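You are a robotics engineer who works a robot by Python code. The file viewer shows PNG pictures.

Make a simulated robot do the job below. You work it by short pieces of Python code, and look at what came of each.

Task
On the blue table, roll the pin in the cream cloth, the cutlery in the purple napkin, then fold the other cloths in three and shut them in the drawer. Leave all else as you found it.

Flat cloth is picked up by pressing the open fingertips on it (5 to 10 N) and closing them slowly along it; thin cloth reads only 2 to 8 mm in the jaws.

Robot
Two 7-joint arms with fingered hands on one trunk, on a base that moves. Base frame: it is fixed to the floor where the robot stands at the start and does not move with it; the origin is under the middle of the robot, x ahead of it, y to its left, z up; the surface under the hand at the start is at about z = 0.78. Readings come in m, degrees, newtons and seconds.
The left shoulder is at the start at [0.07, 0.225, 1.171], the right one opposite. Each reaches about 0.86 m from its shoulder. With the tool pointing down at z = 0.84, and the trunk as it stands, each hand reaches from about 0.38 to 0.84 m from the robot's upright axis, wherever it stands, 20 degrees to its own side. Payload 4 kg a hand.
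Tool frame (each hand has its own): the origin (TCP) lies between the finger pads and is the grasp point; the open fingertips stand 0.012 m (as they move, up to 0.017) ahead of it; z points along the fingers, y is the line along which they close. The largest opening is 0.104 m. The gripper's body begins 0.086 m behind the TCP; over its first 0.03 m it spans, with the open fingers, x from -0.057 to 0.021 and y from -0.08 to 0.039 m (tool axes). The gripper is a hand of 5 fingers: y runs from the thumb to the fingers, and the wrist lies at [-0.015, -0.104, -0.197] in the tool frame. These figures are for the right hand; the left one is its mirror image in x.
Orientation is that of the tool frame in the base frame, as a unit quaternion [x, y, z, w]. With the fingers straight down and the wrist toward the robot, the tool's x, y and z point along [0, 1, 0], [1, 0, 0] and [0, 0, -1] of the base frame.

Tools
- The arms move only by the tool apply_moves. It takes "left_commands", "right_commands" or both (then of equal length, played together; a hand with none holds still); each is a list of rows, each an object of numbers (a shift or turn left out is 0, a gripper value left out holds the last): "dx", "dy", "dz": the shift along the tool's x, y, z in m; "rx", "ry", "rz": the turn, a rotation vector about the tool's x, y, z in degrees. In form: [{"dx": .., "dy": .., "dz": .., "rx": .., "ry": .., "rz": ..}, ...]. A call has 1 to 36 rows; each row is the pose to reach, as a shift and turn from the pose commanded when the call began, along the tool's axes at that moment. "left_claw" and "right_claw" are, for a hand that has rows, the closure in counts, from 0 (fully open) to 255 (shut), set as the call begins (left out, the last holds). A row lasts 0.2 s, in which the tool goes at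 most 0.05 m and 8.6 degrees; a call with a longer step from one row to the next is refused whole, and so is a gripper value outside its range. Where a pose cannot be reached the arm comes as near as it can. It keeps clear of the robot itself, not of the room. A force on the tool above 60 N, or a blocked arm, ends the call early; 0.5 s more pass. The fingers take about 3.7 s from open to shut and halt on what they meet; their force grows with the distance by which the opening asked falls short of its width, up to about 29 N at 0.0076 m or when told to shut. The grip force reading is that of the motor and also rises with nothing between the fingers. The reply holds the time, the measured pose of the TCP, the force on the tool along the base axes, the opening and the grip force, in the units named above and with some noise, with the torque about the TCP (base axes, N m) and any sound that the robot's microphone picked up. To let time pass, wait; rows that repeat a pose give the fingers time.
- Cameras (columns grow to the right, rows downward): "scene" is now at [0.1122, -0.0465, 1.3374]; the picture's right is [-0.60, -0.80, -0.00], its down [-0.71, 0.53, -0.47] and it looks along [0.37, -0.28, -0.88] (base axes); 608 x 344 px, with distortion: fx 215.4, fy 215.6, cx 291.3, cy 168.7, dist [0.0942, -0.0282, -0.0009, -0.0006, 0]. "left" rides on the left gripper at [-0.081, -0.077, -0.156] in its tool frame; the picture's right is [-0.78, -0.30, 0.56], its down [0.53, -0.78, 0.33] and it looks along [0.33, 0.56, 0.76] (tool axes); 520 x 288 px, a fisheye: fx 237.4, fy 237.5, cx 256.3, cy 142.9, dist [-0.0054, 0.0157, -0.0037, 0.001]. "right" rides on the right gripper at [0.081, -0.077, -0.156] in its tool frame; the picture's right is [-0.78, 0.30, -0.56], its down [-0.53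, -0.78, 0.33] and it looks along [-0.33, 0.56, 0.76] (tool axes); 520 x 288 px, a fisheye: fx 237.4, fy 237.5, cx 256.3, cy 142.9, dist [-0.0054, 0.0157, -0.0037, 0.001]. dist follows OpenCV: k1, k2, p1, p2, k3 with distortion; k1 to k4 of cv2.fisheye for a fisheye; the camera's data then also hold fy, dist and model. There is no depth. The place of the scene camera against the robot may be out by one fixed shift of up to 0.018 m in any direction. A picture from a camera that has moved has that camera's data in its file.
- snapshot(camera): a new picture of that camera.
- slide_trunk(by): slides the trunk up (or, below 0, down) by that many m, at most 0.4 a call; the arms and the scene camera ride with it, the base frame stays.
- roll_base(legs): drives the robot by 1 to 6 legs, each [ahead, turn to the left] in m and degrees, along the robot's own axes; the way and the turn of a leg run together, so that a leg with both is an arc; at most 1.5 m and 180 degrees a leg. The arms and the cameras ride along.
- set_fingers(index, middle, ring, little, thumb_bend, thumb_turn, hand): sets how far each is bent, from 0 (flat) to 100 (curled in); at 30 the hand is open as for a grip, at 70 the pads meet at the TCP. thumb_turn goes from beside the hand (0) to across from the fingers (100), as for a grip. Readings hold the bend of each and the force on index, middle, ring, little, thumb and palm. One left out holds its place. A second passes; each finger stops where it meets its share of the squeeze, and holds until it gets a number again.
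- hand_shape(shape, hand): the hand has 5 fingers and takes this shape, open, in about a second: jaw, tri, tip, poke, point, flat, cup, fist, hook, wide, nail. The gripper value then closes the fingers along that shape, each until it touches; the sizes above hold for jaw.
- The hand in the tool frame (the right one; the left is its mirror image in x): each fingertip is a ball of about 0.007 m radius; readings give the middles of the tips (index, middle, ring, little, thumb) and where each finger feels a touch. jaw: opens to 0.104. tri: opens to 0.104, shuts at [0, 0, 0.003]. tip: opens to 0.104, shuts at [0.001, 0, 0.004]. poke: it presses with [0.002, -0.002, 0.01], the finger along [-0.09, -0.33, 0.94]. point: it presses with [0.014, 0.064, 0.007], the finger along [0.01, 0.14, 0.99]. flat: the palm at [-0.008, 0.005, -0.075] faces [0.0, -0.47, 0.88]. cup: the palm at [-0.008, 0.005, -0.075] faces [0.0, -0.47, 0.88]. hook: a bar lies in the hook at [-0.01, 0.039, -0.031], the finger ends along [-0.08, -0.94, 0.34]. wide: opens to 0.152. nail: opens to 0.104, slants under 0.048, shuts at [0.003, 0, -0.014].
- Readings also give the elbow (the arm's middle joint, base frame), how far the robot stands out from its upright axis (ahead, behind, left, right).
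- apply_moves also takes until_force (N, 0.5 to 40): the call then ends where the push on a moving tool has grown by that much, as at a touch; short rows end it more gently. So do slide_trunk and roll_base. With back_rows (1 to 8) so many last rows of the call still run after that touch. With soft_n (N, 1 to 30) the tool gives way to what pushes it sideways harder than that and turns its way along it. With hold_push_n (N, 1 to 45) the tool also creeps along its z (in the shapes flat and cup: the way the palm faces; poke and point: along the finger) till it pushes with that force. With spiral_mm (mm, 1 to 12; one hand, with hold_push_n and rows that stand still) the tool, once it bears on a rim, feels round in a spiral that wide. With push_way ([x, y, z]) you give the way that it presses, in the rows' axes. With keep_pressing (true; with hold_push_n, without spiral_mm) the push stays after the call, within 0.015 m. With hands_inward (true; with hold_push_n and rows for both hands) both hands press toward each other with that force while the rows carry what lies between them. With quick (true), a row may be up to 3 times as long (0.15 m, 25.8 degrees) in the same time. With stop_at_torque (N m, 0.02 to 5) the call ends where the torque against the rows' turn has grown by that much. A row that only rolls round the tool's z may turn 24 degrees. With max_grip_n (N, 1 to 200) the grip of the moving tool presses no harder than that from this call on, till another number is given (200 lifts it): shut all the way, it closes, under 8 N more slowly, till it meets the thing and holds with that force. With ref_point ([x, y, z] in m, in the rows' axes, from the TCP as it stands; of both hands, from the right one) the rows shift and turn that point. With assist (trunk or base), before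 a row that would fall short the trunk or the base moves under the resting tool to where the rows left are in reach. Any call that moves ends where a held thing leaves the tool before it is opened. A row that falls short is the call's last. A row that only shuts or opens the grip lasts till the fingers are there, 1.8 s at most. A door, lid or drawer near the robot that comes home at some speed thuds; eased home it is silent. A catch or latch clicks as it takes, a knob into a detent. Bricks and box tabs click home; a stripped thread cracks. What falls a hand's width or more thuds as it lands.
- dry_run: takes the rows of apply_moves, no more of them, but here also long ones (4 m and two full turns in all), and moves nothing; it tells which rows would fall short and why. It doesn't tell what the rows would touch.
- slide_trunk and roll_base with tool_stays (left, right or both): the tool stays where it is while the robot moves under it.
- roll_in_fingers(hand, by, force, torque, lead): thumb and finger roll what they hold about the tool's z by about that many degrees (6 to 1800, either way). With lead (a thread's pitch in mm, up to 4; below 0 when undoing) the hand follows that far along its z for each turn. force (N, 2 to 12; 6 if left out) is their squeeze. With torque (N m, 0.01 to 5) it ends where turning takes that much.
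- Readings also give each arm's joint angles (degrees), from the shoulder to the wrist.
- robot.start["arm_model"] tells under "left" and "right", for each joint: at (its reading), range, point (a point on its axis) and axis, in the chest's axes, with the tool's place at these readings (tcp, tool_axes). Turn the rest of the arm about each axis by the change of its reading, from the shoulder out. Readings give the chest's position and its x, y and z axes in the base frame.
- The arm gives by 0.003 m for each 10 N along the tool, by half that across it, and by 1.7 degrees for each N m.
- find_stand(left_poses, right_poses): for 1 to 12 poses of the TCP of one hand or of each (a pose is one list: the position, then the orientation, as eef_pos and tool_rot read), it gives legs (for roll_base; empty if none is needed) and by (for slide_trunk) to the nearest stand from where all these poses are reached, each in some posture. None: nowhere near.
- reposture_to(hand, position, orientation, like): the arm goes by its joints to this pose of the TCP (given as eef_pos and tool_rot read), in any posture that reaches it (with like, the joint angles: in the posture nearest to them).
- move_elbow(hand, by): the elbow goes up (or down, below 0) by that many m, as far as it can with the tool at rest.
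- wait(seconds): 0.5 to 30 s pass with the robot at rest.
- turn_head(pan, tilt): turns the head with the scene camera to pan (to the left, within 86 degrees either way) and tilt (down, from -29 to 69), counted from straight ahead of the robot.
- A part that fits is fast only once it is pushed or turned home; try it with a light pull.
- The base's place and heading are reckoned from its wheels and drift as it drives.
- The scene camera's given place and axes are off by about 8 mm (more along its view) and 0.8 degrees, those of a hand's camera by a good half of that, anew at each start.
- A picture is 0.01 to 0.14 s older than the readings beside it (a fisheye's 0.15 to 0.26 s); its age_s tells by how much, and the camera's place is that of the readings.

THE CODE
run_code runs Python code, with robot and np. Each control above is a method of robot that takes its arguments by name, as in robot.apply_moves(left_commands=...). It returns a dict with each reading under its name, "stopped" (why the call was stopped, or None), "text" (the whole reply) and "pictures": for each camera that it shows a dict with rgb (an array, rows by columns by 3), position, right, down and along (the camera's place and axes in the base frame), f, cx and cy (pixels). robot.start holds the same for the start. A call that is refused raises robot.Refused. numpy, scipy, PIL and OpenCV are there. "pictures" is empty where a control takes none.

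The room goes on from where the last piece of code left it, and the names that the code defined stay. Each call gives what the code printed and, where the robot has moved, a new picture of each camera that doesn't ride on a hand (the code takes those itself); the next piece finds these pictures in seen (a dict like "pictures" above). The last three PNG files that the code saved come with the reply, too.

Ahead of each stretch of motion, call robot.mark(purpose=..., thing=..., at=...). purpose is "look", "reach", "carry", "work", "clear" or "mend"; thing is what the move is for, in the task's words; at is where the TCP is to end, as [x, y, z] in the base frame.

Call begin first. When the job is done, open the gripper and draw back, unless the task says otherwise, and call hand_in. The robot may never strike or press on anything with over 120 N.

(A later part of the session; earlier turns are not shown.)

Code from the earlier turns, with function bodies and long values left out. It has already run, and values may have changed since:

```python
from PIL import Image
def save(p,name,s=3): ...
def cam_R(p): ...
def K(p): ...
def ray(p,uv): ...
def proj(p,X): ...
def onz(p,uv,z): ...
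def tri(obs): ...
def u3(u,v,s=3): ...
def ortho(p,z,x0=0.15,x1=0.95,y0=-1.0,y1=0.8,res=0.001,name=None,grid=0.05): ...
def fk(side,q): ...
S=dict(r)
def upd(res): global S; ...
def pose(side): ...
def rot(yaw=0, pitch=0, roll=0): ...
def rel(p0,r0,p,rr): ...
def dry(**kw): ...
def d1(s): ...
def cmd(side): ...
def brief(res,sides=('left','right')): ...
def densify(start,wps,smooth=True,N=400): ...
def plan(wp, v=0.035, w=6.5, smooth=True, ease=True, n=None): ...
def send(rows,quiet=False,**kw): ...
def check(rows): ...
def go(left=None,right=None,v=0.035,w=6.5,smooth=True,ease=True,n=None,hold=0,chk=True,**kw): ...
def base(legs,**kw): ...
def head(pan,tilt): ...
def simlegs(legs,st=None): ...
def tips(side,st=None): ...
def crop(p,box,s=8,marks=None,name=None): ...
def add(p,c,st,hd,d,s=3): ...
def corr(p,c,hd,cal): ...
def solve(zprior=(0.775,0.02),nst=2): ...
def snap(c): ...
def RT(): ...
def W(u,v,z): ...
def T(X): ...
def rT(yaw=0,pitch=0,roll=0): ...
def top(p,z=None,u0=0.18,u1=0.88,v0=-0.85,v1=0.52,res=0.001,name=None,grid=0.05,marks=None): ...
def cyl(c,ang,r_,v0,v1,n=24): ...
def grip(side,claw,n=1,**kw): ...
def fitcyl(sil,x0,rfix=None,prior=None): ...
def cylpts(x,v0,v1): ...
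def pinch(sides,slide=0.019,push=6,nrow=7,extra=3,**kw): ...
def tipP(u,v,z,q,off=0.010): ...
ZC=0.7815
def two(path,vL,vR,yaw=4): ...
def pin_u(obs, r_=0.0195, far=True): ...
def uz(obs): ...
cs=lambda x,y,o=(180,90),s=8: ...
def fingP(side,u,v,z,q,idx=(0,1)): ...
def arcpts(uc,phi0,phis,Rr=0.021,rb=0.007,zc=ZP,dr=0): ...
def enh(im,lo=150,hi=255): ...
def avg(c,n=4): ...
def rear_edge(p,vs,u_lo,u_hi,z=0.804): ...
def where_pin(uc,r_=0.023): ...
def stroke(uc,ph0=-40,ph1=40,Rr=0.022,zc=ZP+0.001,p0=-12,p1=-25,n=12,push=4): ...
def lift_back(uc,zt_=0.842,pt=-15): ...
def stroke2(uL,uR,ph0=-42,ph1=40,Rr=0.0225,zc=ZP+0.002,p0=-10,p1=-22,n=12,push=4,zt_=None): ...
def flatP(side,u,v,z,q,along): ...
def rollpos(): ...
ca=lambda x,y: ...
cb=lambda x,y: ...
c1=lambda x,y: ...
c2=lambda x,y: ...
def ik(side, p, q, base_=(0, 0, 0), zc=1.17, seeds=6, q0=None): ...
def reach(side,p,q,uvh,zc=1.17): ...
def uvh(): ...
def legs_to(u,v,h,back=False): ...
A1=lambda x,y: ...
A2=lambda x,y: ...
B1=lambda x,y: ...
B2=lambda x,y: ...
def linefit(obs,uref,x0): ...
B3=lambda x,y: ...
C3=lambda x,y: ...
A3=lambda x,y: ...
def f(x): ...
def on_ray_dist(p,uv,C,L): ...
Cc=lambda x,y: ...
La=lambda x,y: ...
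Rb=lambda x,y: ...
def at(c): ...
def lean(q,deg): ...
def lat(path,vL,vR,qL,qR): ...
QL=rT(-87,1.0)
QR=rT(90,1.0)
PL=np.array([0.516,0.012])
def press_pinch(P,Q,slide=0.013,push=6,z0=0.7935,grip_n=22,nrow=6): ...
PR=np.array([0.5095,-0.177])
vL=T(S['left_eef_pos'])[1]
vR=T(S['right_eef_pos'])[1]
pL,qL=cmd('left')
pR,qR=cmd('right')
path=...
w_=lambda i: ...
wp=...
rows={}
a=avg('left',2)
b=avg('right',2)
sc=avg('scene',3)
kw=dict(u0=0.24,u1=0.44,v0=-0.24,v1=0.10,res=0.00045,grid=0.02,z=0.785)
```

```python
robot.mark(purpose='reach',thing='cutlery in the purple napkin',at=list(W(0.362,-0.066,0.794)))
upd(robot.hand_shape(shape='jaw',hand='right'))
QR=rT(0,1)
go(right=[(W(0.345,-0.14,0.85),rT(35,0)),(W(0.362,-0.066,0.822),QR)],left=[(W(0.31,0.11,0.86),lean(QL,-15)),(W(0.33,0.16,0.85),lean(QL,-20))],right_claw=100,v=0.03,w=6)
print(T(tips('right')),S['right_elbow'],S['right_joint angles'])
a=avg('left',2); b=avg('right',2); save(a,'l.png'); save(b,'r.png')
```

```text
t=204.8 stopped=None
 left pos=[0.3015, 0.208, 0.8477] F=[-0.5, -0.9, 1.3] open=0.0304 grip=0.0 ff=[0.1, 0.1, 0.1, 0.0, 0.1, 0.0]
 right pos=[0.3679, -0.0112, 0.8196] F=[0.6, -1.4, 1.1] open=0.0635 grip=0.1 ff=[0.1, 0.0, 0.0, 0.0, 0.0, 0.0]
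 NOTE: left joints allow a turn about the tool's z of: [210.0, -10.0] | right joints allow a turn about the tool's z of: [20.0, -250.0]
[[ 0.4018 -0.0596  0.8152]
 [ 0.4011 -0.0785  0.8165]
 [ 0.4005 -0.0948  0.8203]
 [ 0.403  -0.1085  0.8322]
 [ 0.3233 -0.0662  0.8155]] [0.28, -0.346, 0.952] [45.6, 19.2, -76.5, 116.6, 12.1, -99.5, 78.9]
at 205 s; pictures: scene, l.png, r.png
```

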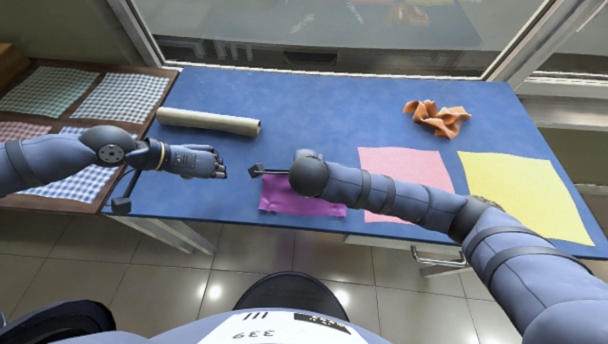

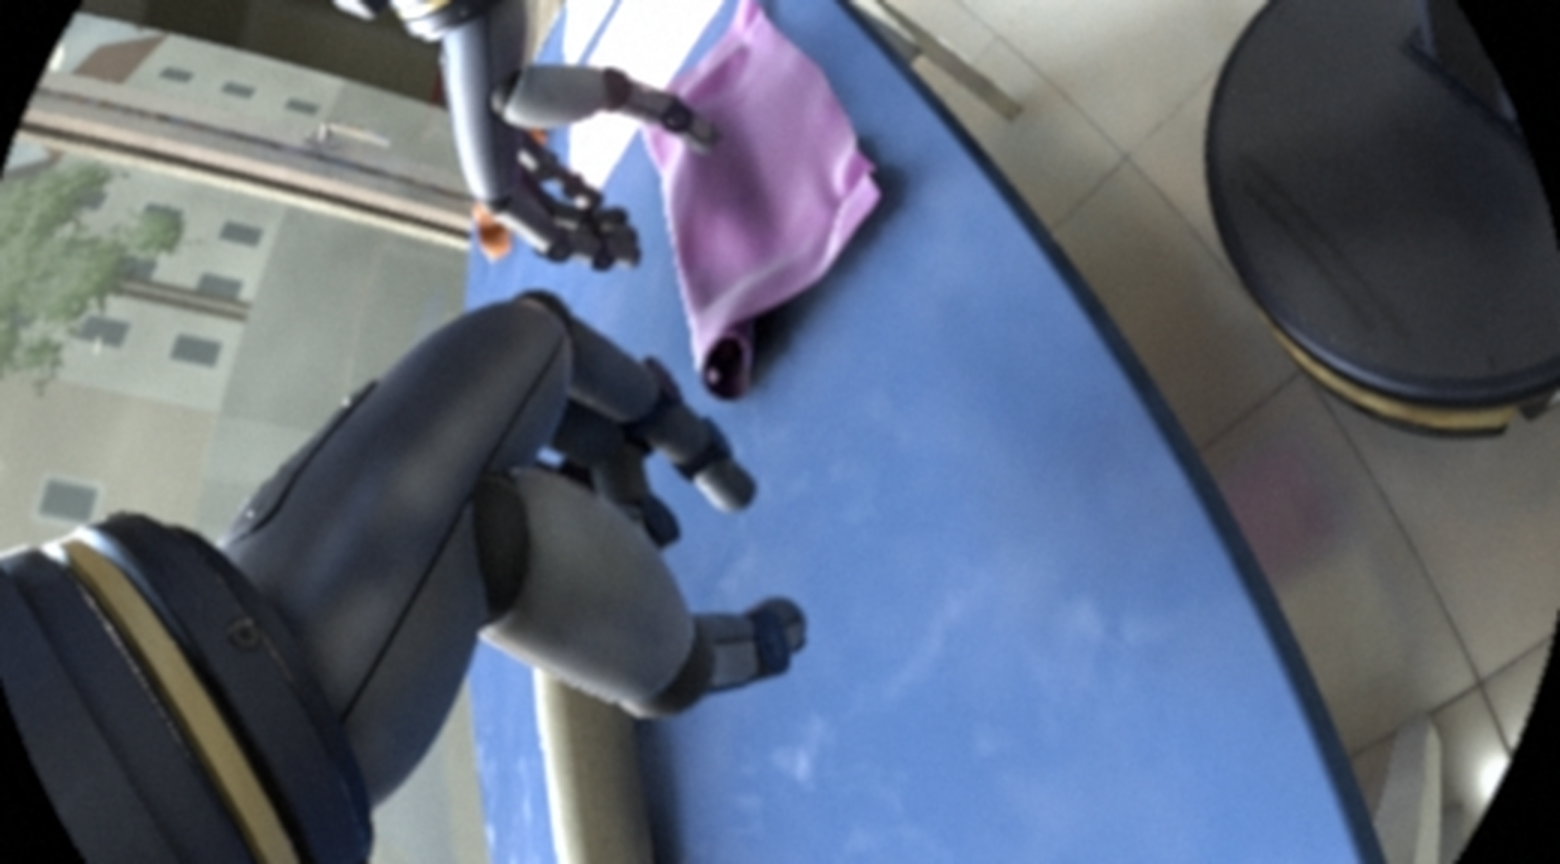

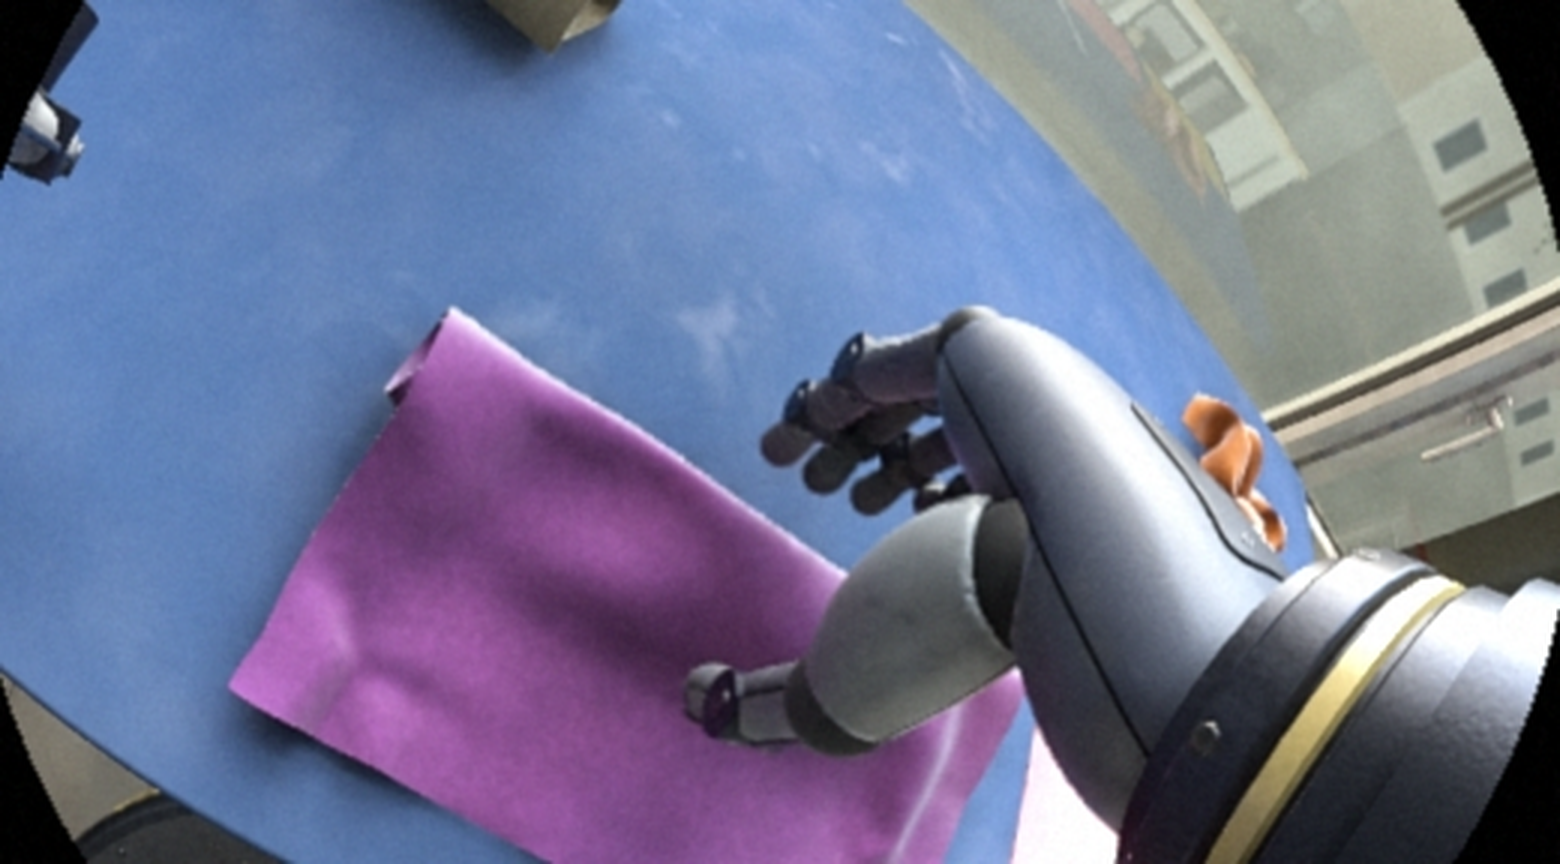

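```python
ps=avg('scene',4); pl=avg('left',3); pr=avg('right',3)
crop(ps,(150,60,450,300),3,None,'s.png')
crop(pl,(0,0,520,288),2,None,'l.png')
crop(pr,(0,0,520,288),2,None,'r.png')
print(T(pose('right')[0]),T(pose('left')[0]))
```

```text
[ 0.362  -0.0667  0.8196] [0.3295 0.16   0.8477]
at 205 s; pictures: s.png, l.png, r.png
```

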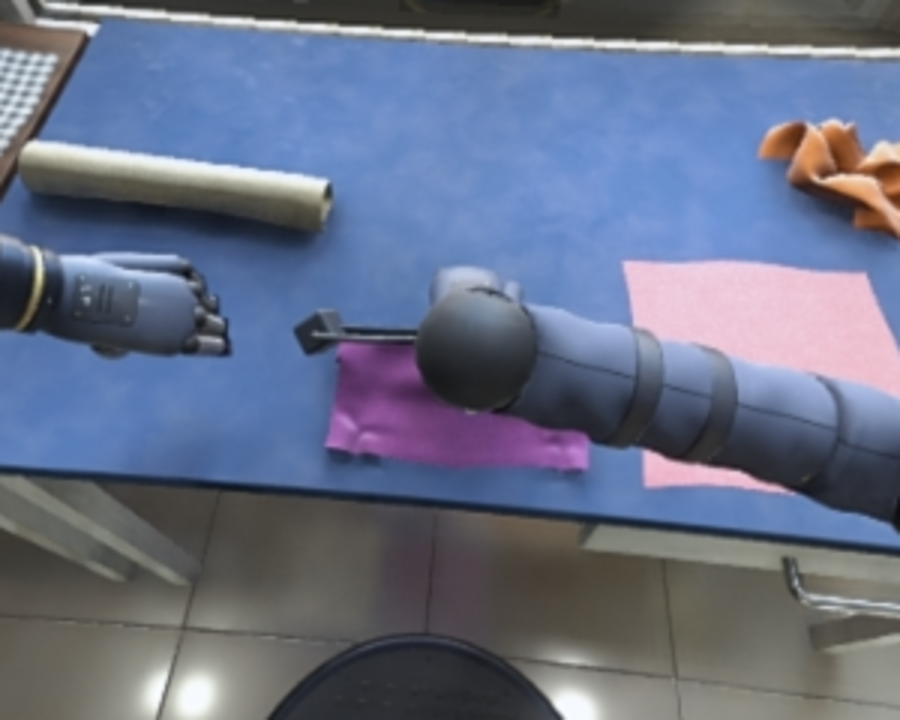

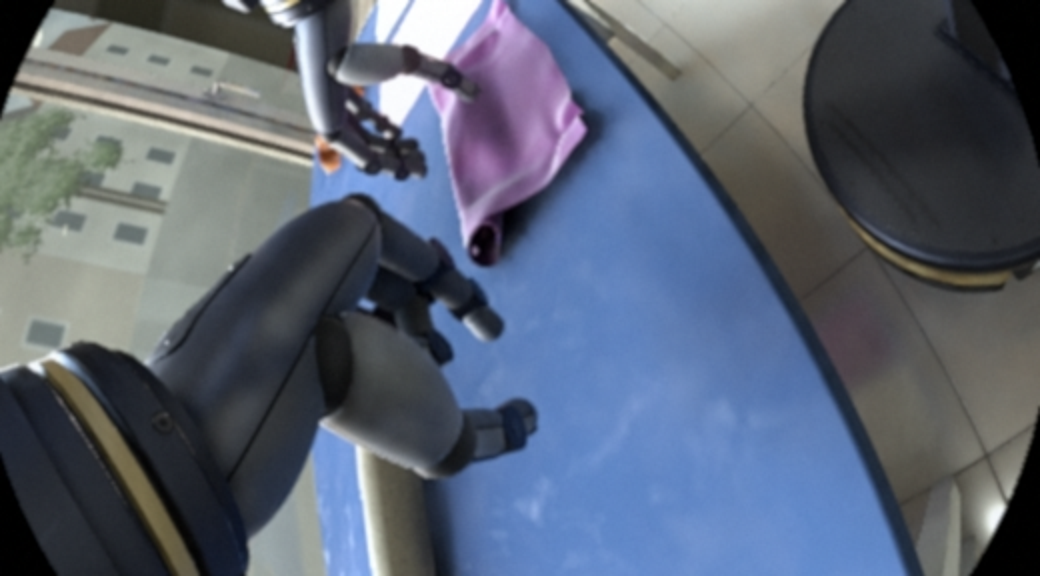

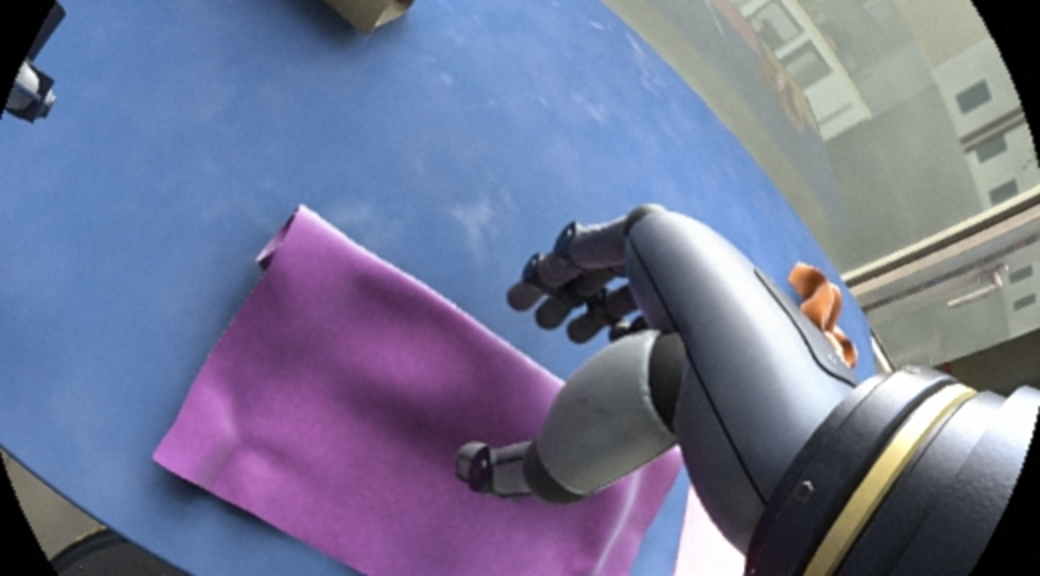

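```python
print(np.round([T(t) for t in tips('right')],4))
robot.mark(purpose='reach',thing='cutlery in the purple napkin',at=list(map(float,W(0.346,-0.066,0.793))))
go(right=[(W(0.366,-0.066,0.800),QR)],v=0.02,quiet=True)
send({'right':[(W(0.366,-0.066,0.7965),QR)]},quiet=True)
send({'right':[(W(0.366,-0.066,0.7965),QR)]*4},hold_push_n=4)
print(np.round([T(t) for t in tips('right')],4))
pl=avg('left',2); pr=avg('right',2)
crop(pl,(150,0,350,160),5,None,'l.png')
crop(pr,(40,60,400,288),3,None,'r.png')
```

```text
[[ 0.4018 -0.0596  0.8152]
 [ 0.4011 -0.0785  0.8165]
 [ 0.4005 -0.0948  0.8203]
 [ 0.403  -0.1085  0.8322]
 [ 0.3233 -0.0662  0.8155]]
t=207.3 stopped=None
 right pos=[0.3725, -0.0105, 0.7924] F=[0.4, -0.5, 4.6] open=0.0635 grip=0.0 ff=[0.0, 0.0, 0.0, 0.0, 0.0, 0.1]
 NOTE: right joints allow a turn about the tool's z of: [30.0, -250.0]
[[ 0.4065 -0.0595  0.788 ]
 [ 0.4058 -0.0784  0.7893]
 [ 0.4052 -0.0947  0.7932]
 [ 0.4078 -0.1083  0.8051]
 [ 0.328  -0.0663  0.7882]]
at 207 s; pictures: scene, l.png, r.png
```

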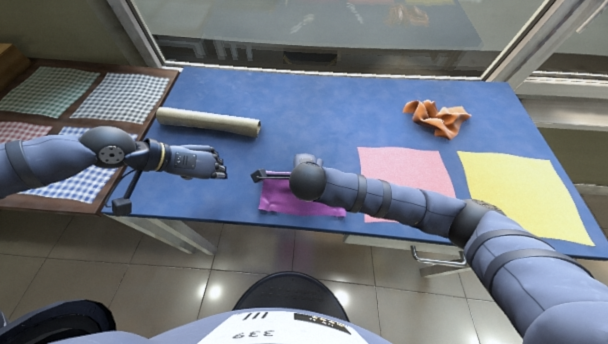

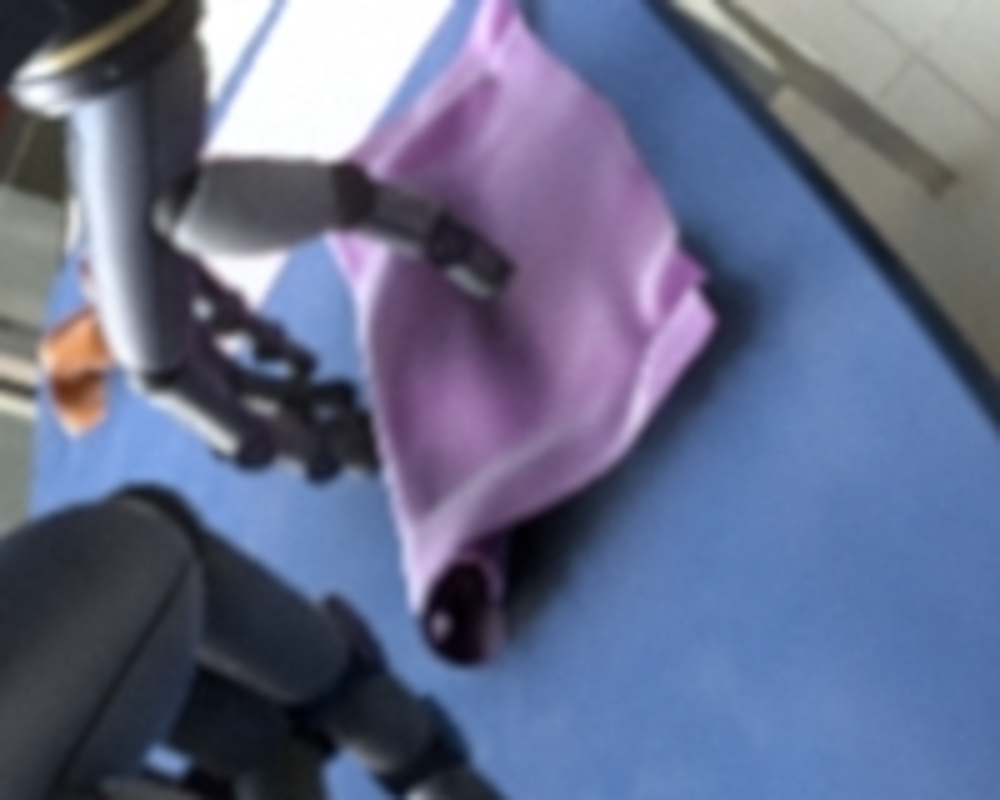

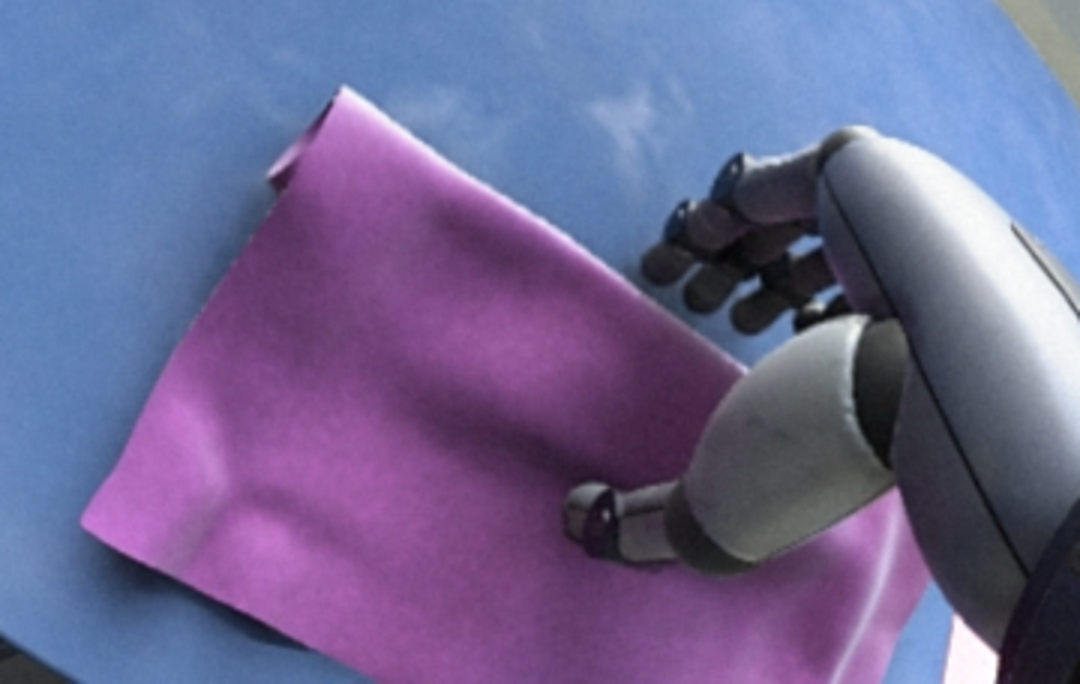

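```python
r=pinch(['right'],slide=-0.019,push=4,nrow=8,extra=3,max_grip_n=10)
print(np.round([T(t) for t in tips('right')],4))
pl=avg('left',2); pr=avg('right',2)
crop(pl,(150,0,350,160),5,None,'l.png')
crop(pr,(40,60,400,288),3,None,'r.png')
```

```text
t=210.0 stopped=None
 right pos=[0.3538, -0.0133, 0.7935] F=[1.6, -0.7, 4.7] open=0.0000 grip=9.2 ff=[0.0, 0.0, 0.1, 0.0, 0.7, 0.0]
 NOTE: right joints allow a turn about the tool's z of: [80.0, -260.0]
[[ 0.3527 -0.0599  0.7885]
 [ 0.3515 -0.078   0.7887]
 [ 0.3497 -0.0948  0.7927]
 [ 0.35   -0.1095  0.8054]
 [ 0.3304 -0.0669  0.7894]]
at 210 s; pictures: scene, l.png, r.png
```

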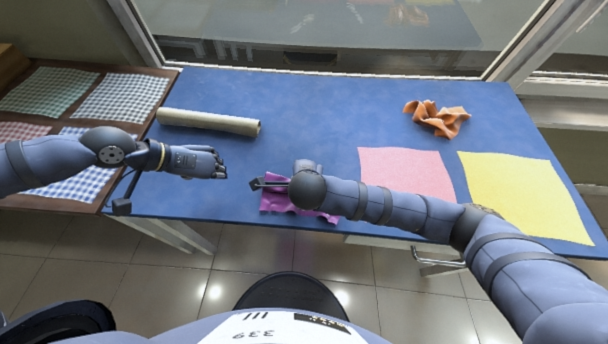

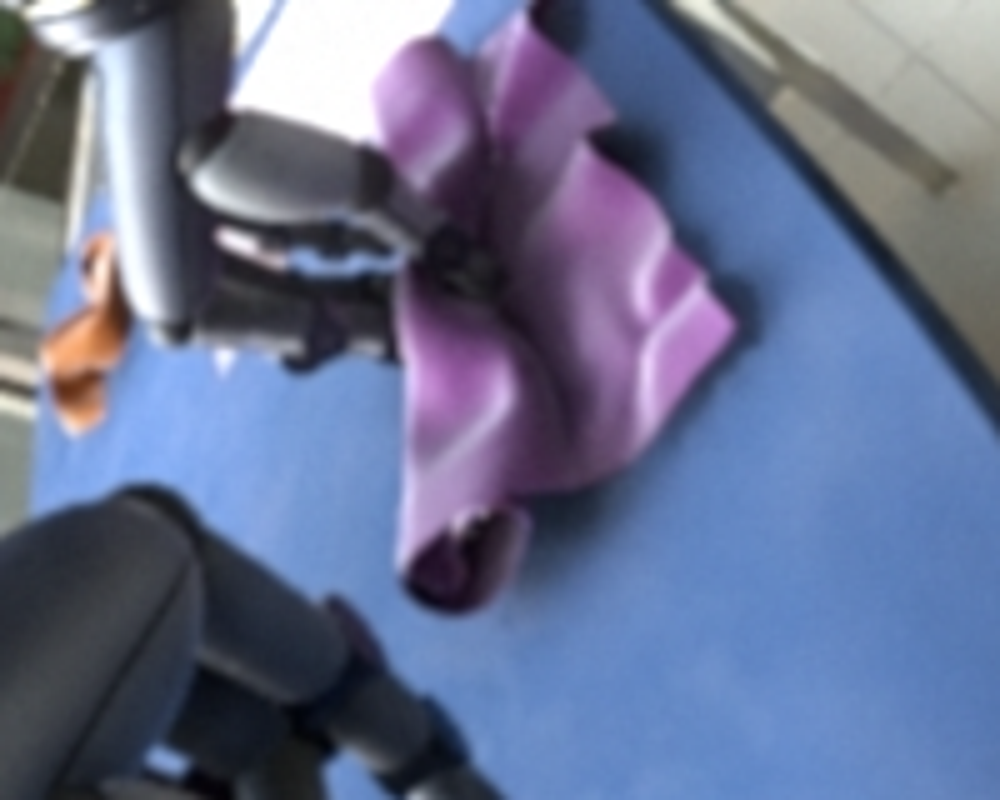

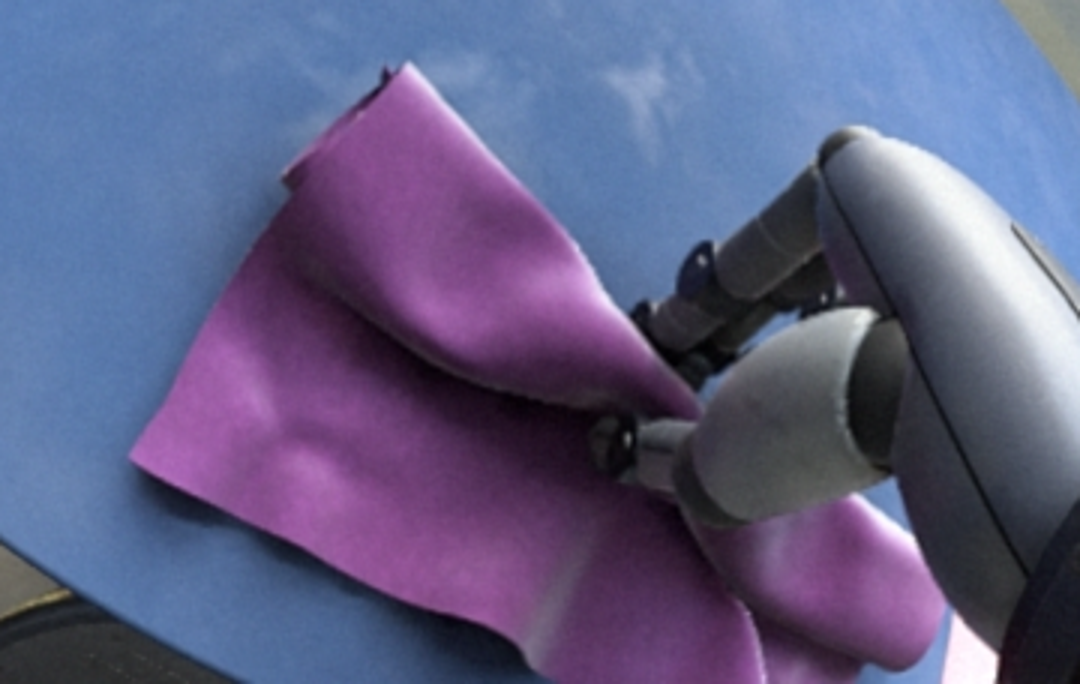

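```python
p,q=cmd('right'); t0=T(p); print(t0)
robot.mark(purpose='work',thing='cutlery in the purple napkin',at=list(map(float,W(0.365,-0.066,0.80))))
go(right=[(W(t0[0]+0.003,-0.066,0.818),QR)],v=0.008)
pl=avg('left',3); pr=avg('right',3); ps=avg('scene',3)
crop(pl,(150,0,350,160),5,None,'l.png')
crop(pr,(40,60,400,288),3,None,'r.png')
crop(ps,(230,140,370,240),7,None,'s.png')
```

```text
[ 0.3475 -0.0665  0.7921]
t=211.6 stopped=None
 right pos=[0.3561, -0.0121, 0.8184] F=[0.6, -0.7, -1.9] open=0.0000 grip=10.1 ff=[0.2, 0.0, 0.4, 0.1, 0.2, 0.0]
 NOTE: right joints allow a turn about the tool's z of: [20.0, -260.0]
at 212 s; pictures: scene, l.png, r.png, s.png
```

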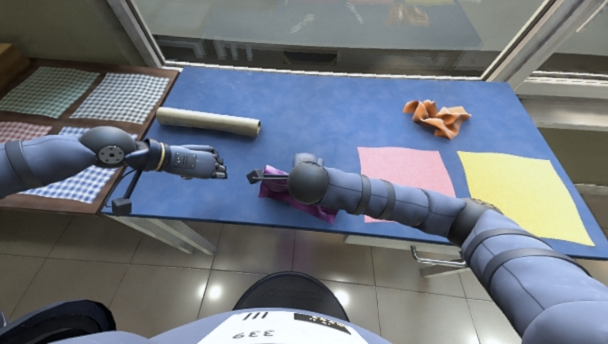

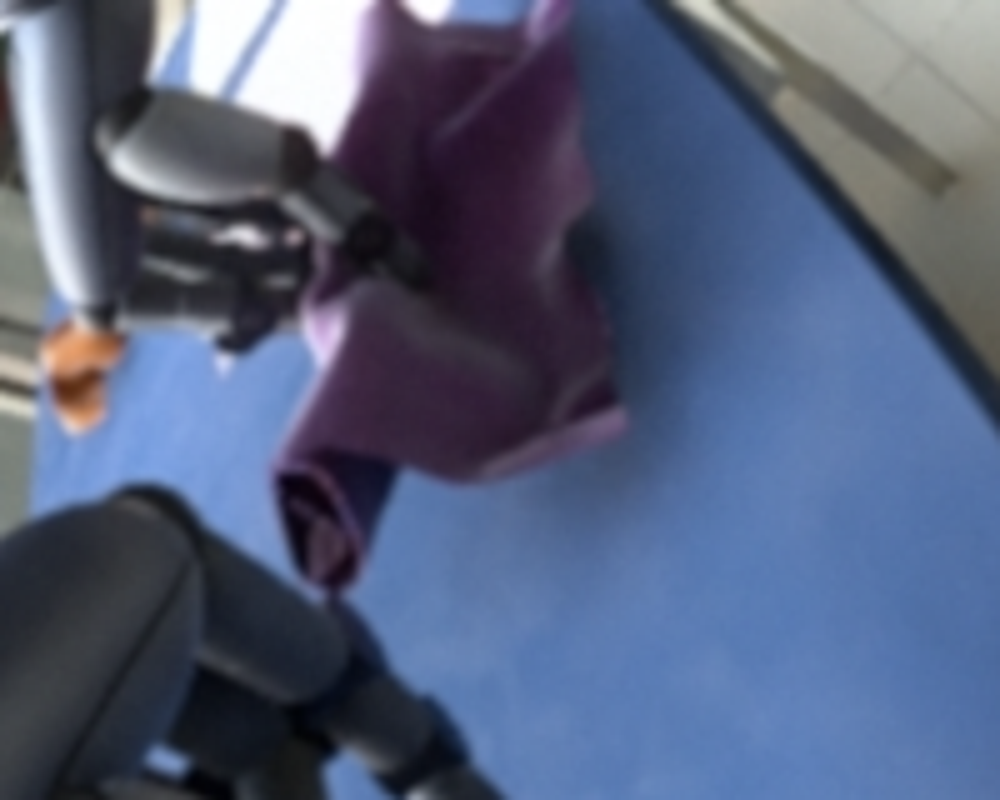

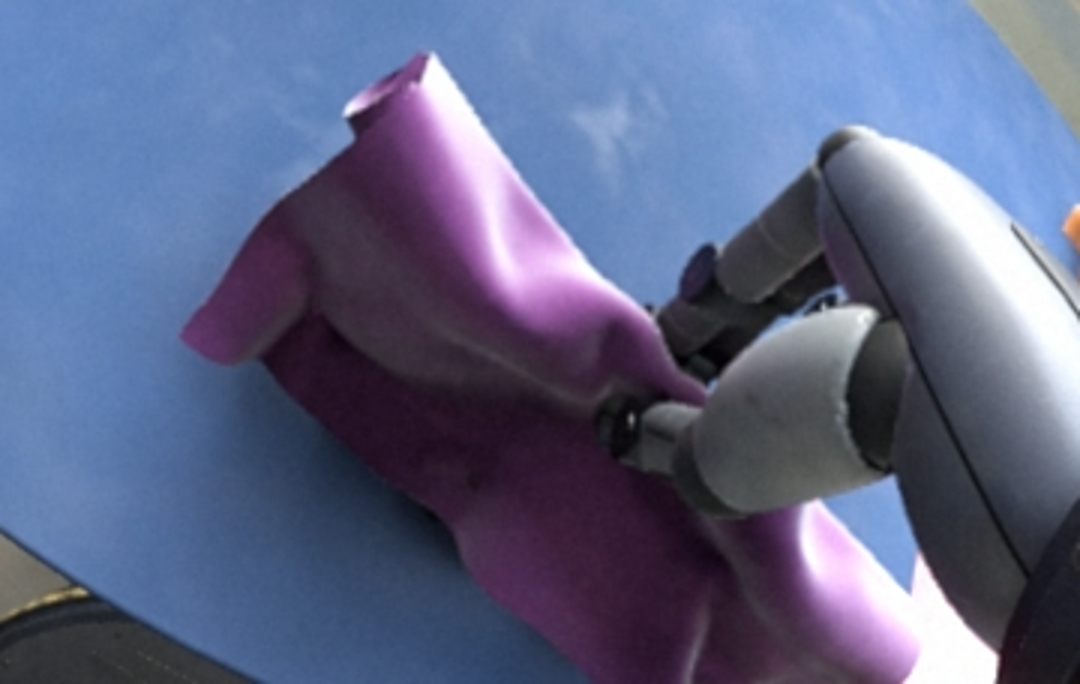

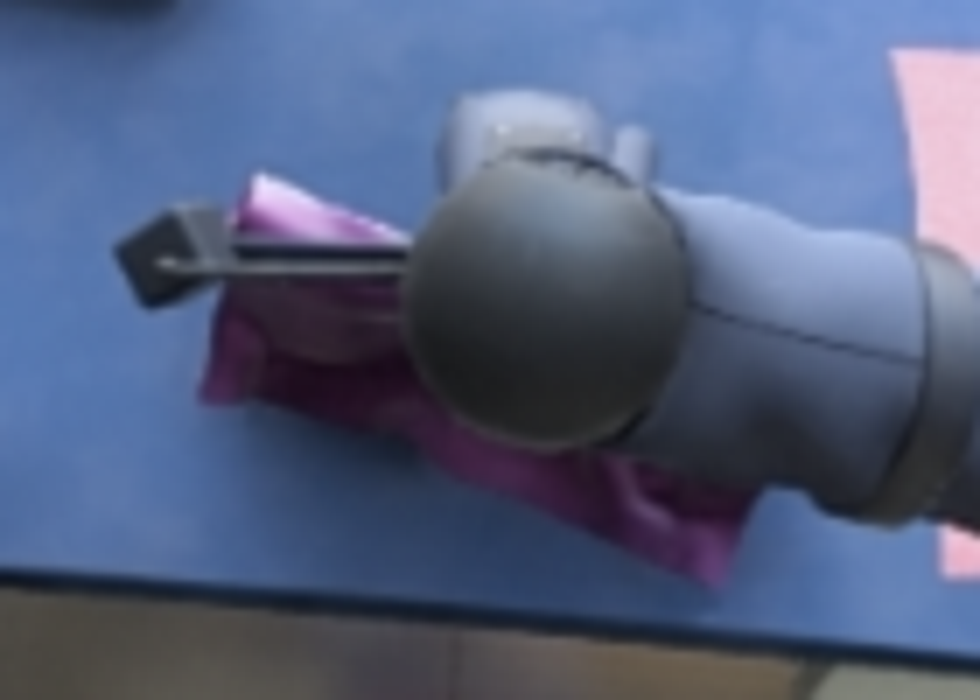

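```python
def px(x,y,box,s): return (box[0]+(x+.5)/s-.5, box[1]+(y+.5)/s-.5)
BL=(150,0);BR=(40,60);BS=(230,140)
for nm,l,r_,s_ in [('tube top end',(278,468),(430,55),(258,177)),('tail left corner',(625,418),(183,335),(202,402))]:
    try:
        X=tri([(pl,px(*l,BL,5)),(pr,px(*r_,BR,3)),(ps,px(*s_,BS,7))])
        print(nm,X if not isinstance(X,np.ndarray) else T(X))
    except Exception as e: print(e)
crop(pl,(0,0,520,288),2,None,'l.png')
crop(pr,(0,0,520,288),2,None,'r.png')
```

```text
tube top end (array([0.3551, 0.0797, 0.8588]), [0.007576579613375719, 0.0033243226368402912, 0.005141335833867927])
tail left corner (array([0.2904, 0.0881, 0.7977]), [0.0019409794188953206, 0.002132326205979739, 0.00020229507420694908])
at 212 s; pictures: l.png, r.png
```

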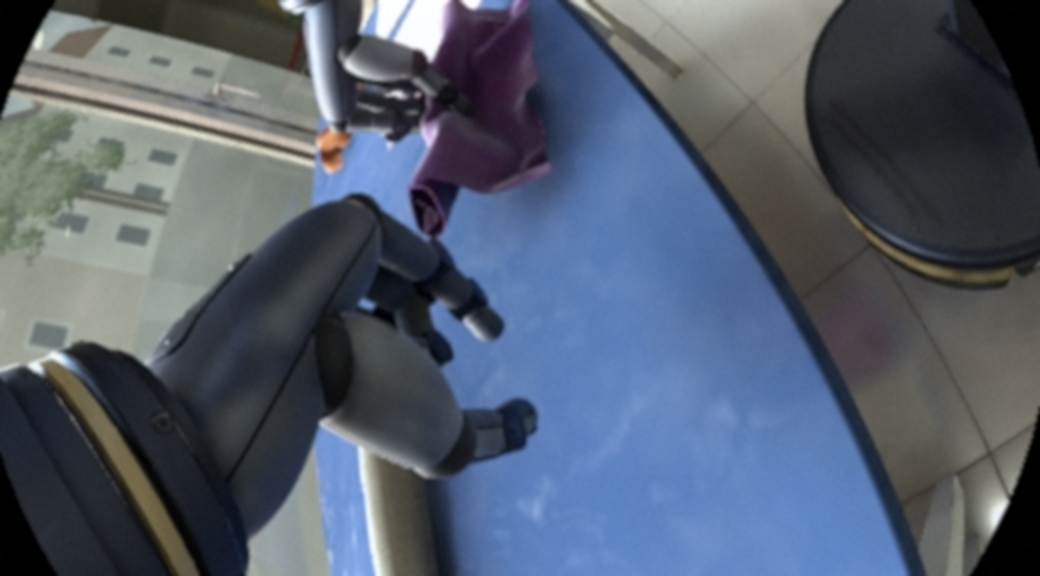

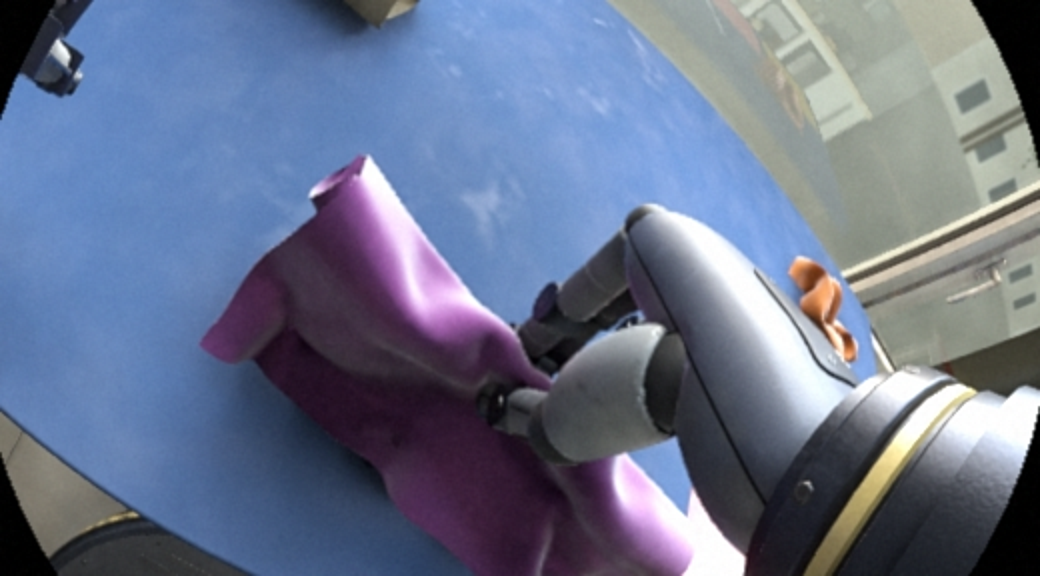

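```python
for nm,l,r_,s_ in [('tube top end',(278,468),(430,55),(258,177)),('tail left corner',(625,418),(183,335),(202,402))]:
    o=dict(l=(pl,px(*l,BL,5)),r=(pr,px(*r_,BR,3)),s=(ps,px(*s_,BS,7)))
    for c in ['lr','ls','rs']:
        X,e=tri([o[k] for k in c]); print(nm,c,np.round(T(X),4),np.round(e,4))
print(T(np.array(pl['position'])),T(np.array(pr['position'])),T(np.array(ps['position'])))
mk=list(tips('right'))
crop(pl,(150,0,350,160),5,proj(pl,np.array(mk)),'l.png')
crop(pr,(40,60,400,288),3,proj(pr,np.array(mk)),'r.png')
print(T(onz(ps,px(718,585,BS,7),ZC)[0]) if True else 0)
```

```text
tube top end lr [0.3592 0.0262 0.8589] [0.0051 0.0051]
tube top end ls [0.3632 0.0231 0.8572] [0.0062 0.0062]
tube top end rs [0.3807 0.0292 0.8406] [0.0003 0.0003]
tail left corner lr [0.3005 0.0432 0.7978] [0.002 0.002]
tail left corner ls [0.2992 0.043  0.7979] [0.0008 0.0008]
tail left corner rs [0.3043 0.0453 0.788 ] [0.0001 0.0001]
[0.1932 0.24   0.9604] [0.2687 0.0171 0.9754] [ 0.0621 -0.0683  1.3518]
[ 0.2504 -0.1627  0.7815]
at 212 s; pictures: l.png, r.png
```

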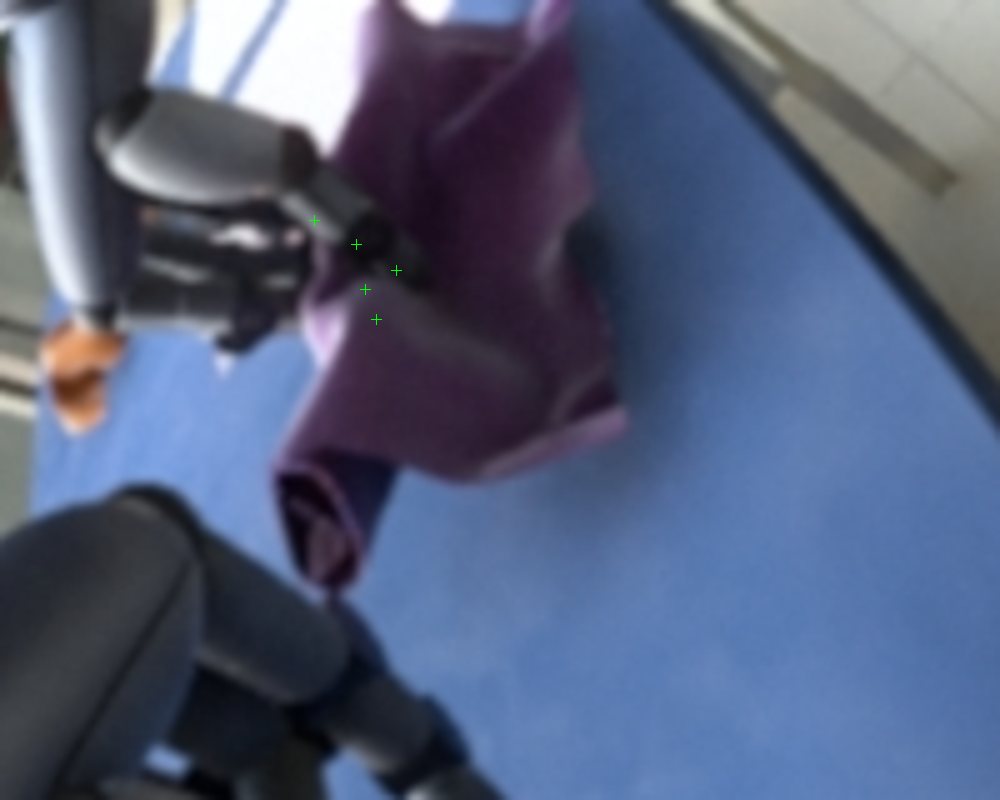

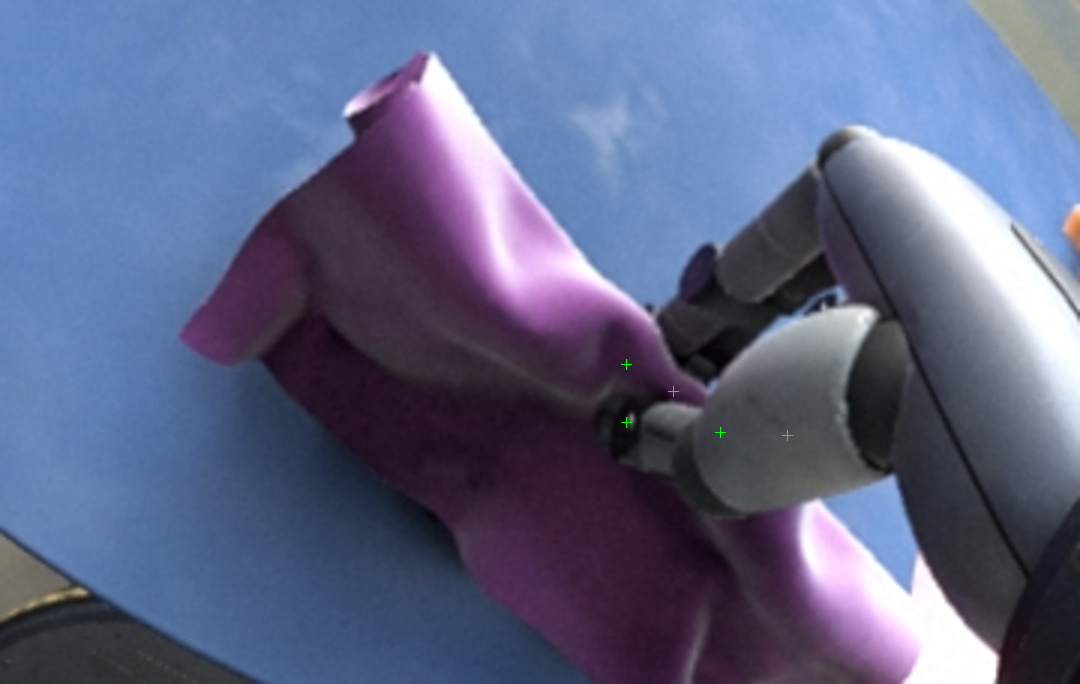

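```python
def bP(u,h,l,yaw,v=-0.066): 
    q=lean(rT(yaw,1),l); return tipP(u,v,ZC+h,q,0.004)
go(right=[bP(0.385,0.068,-9,6),bP(0.425,0.088,-18,12)],v=0.02,w=4,max_grip_n=12)
pl=avg('left',3); pr=avg('right',3); ps=avg('scene',3)
crop(pl,(100,0,350,160),4,None,'l.png')
crop(pr,(40,30,400,288),3,None,'r.png')
crop(ps,(230,120,370,220),7,None,'s.png')
print(S['right_elbow'] if 'right_elbow' in S else list(S))
```

```text
t=213.6 stopped=None
 right pos=[0.4281, -0.0014, 0.8732] F=[-1.1, 0.3, -2.0] open=0.0000 grip=11.7 ff=[0.3, 0.0, 0.2, 0.0, 0.2, 0.0]
 NOTE: right joints allow a turn about the tool's z of: [40.0, -250.0]
[0.301, -0.37, 0.986]
at 214 s; pictures: scene, l.png, r.png, s.png
```

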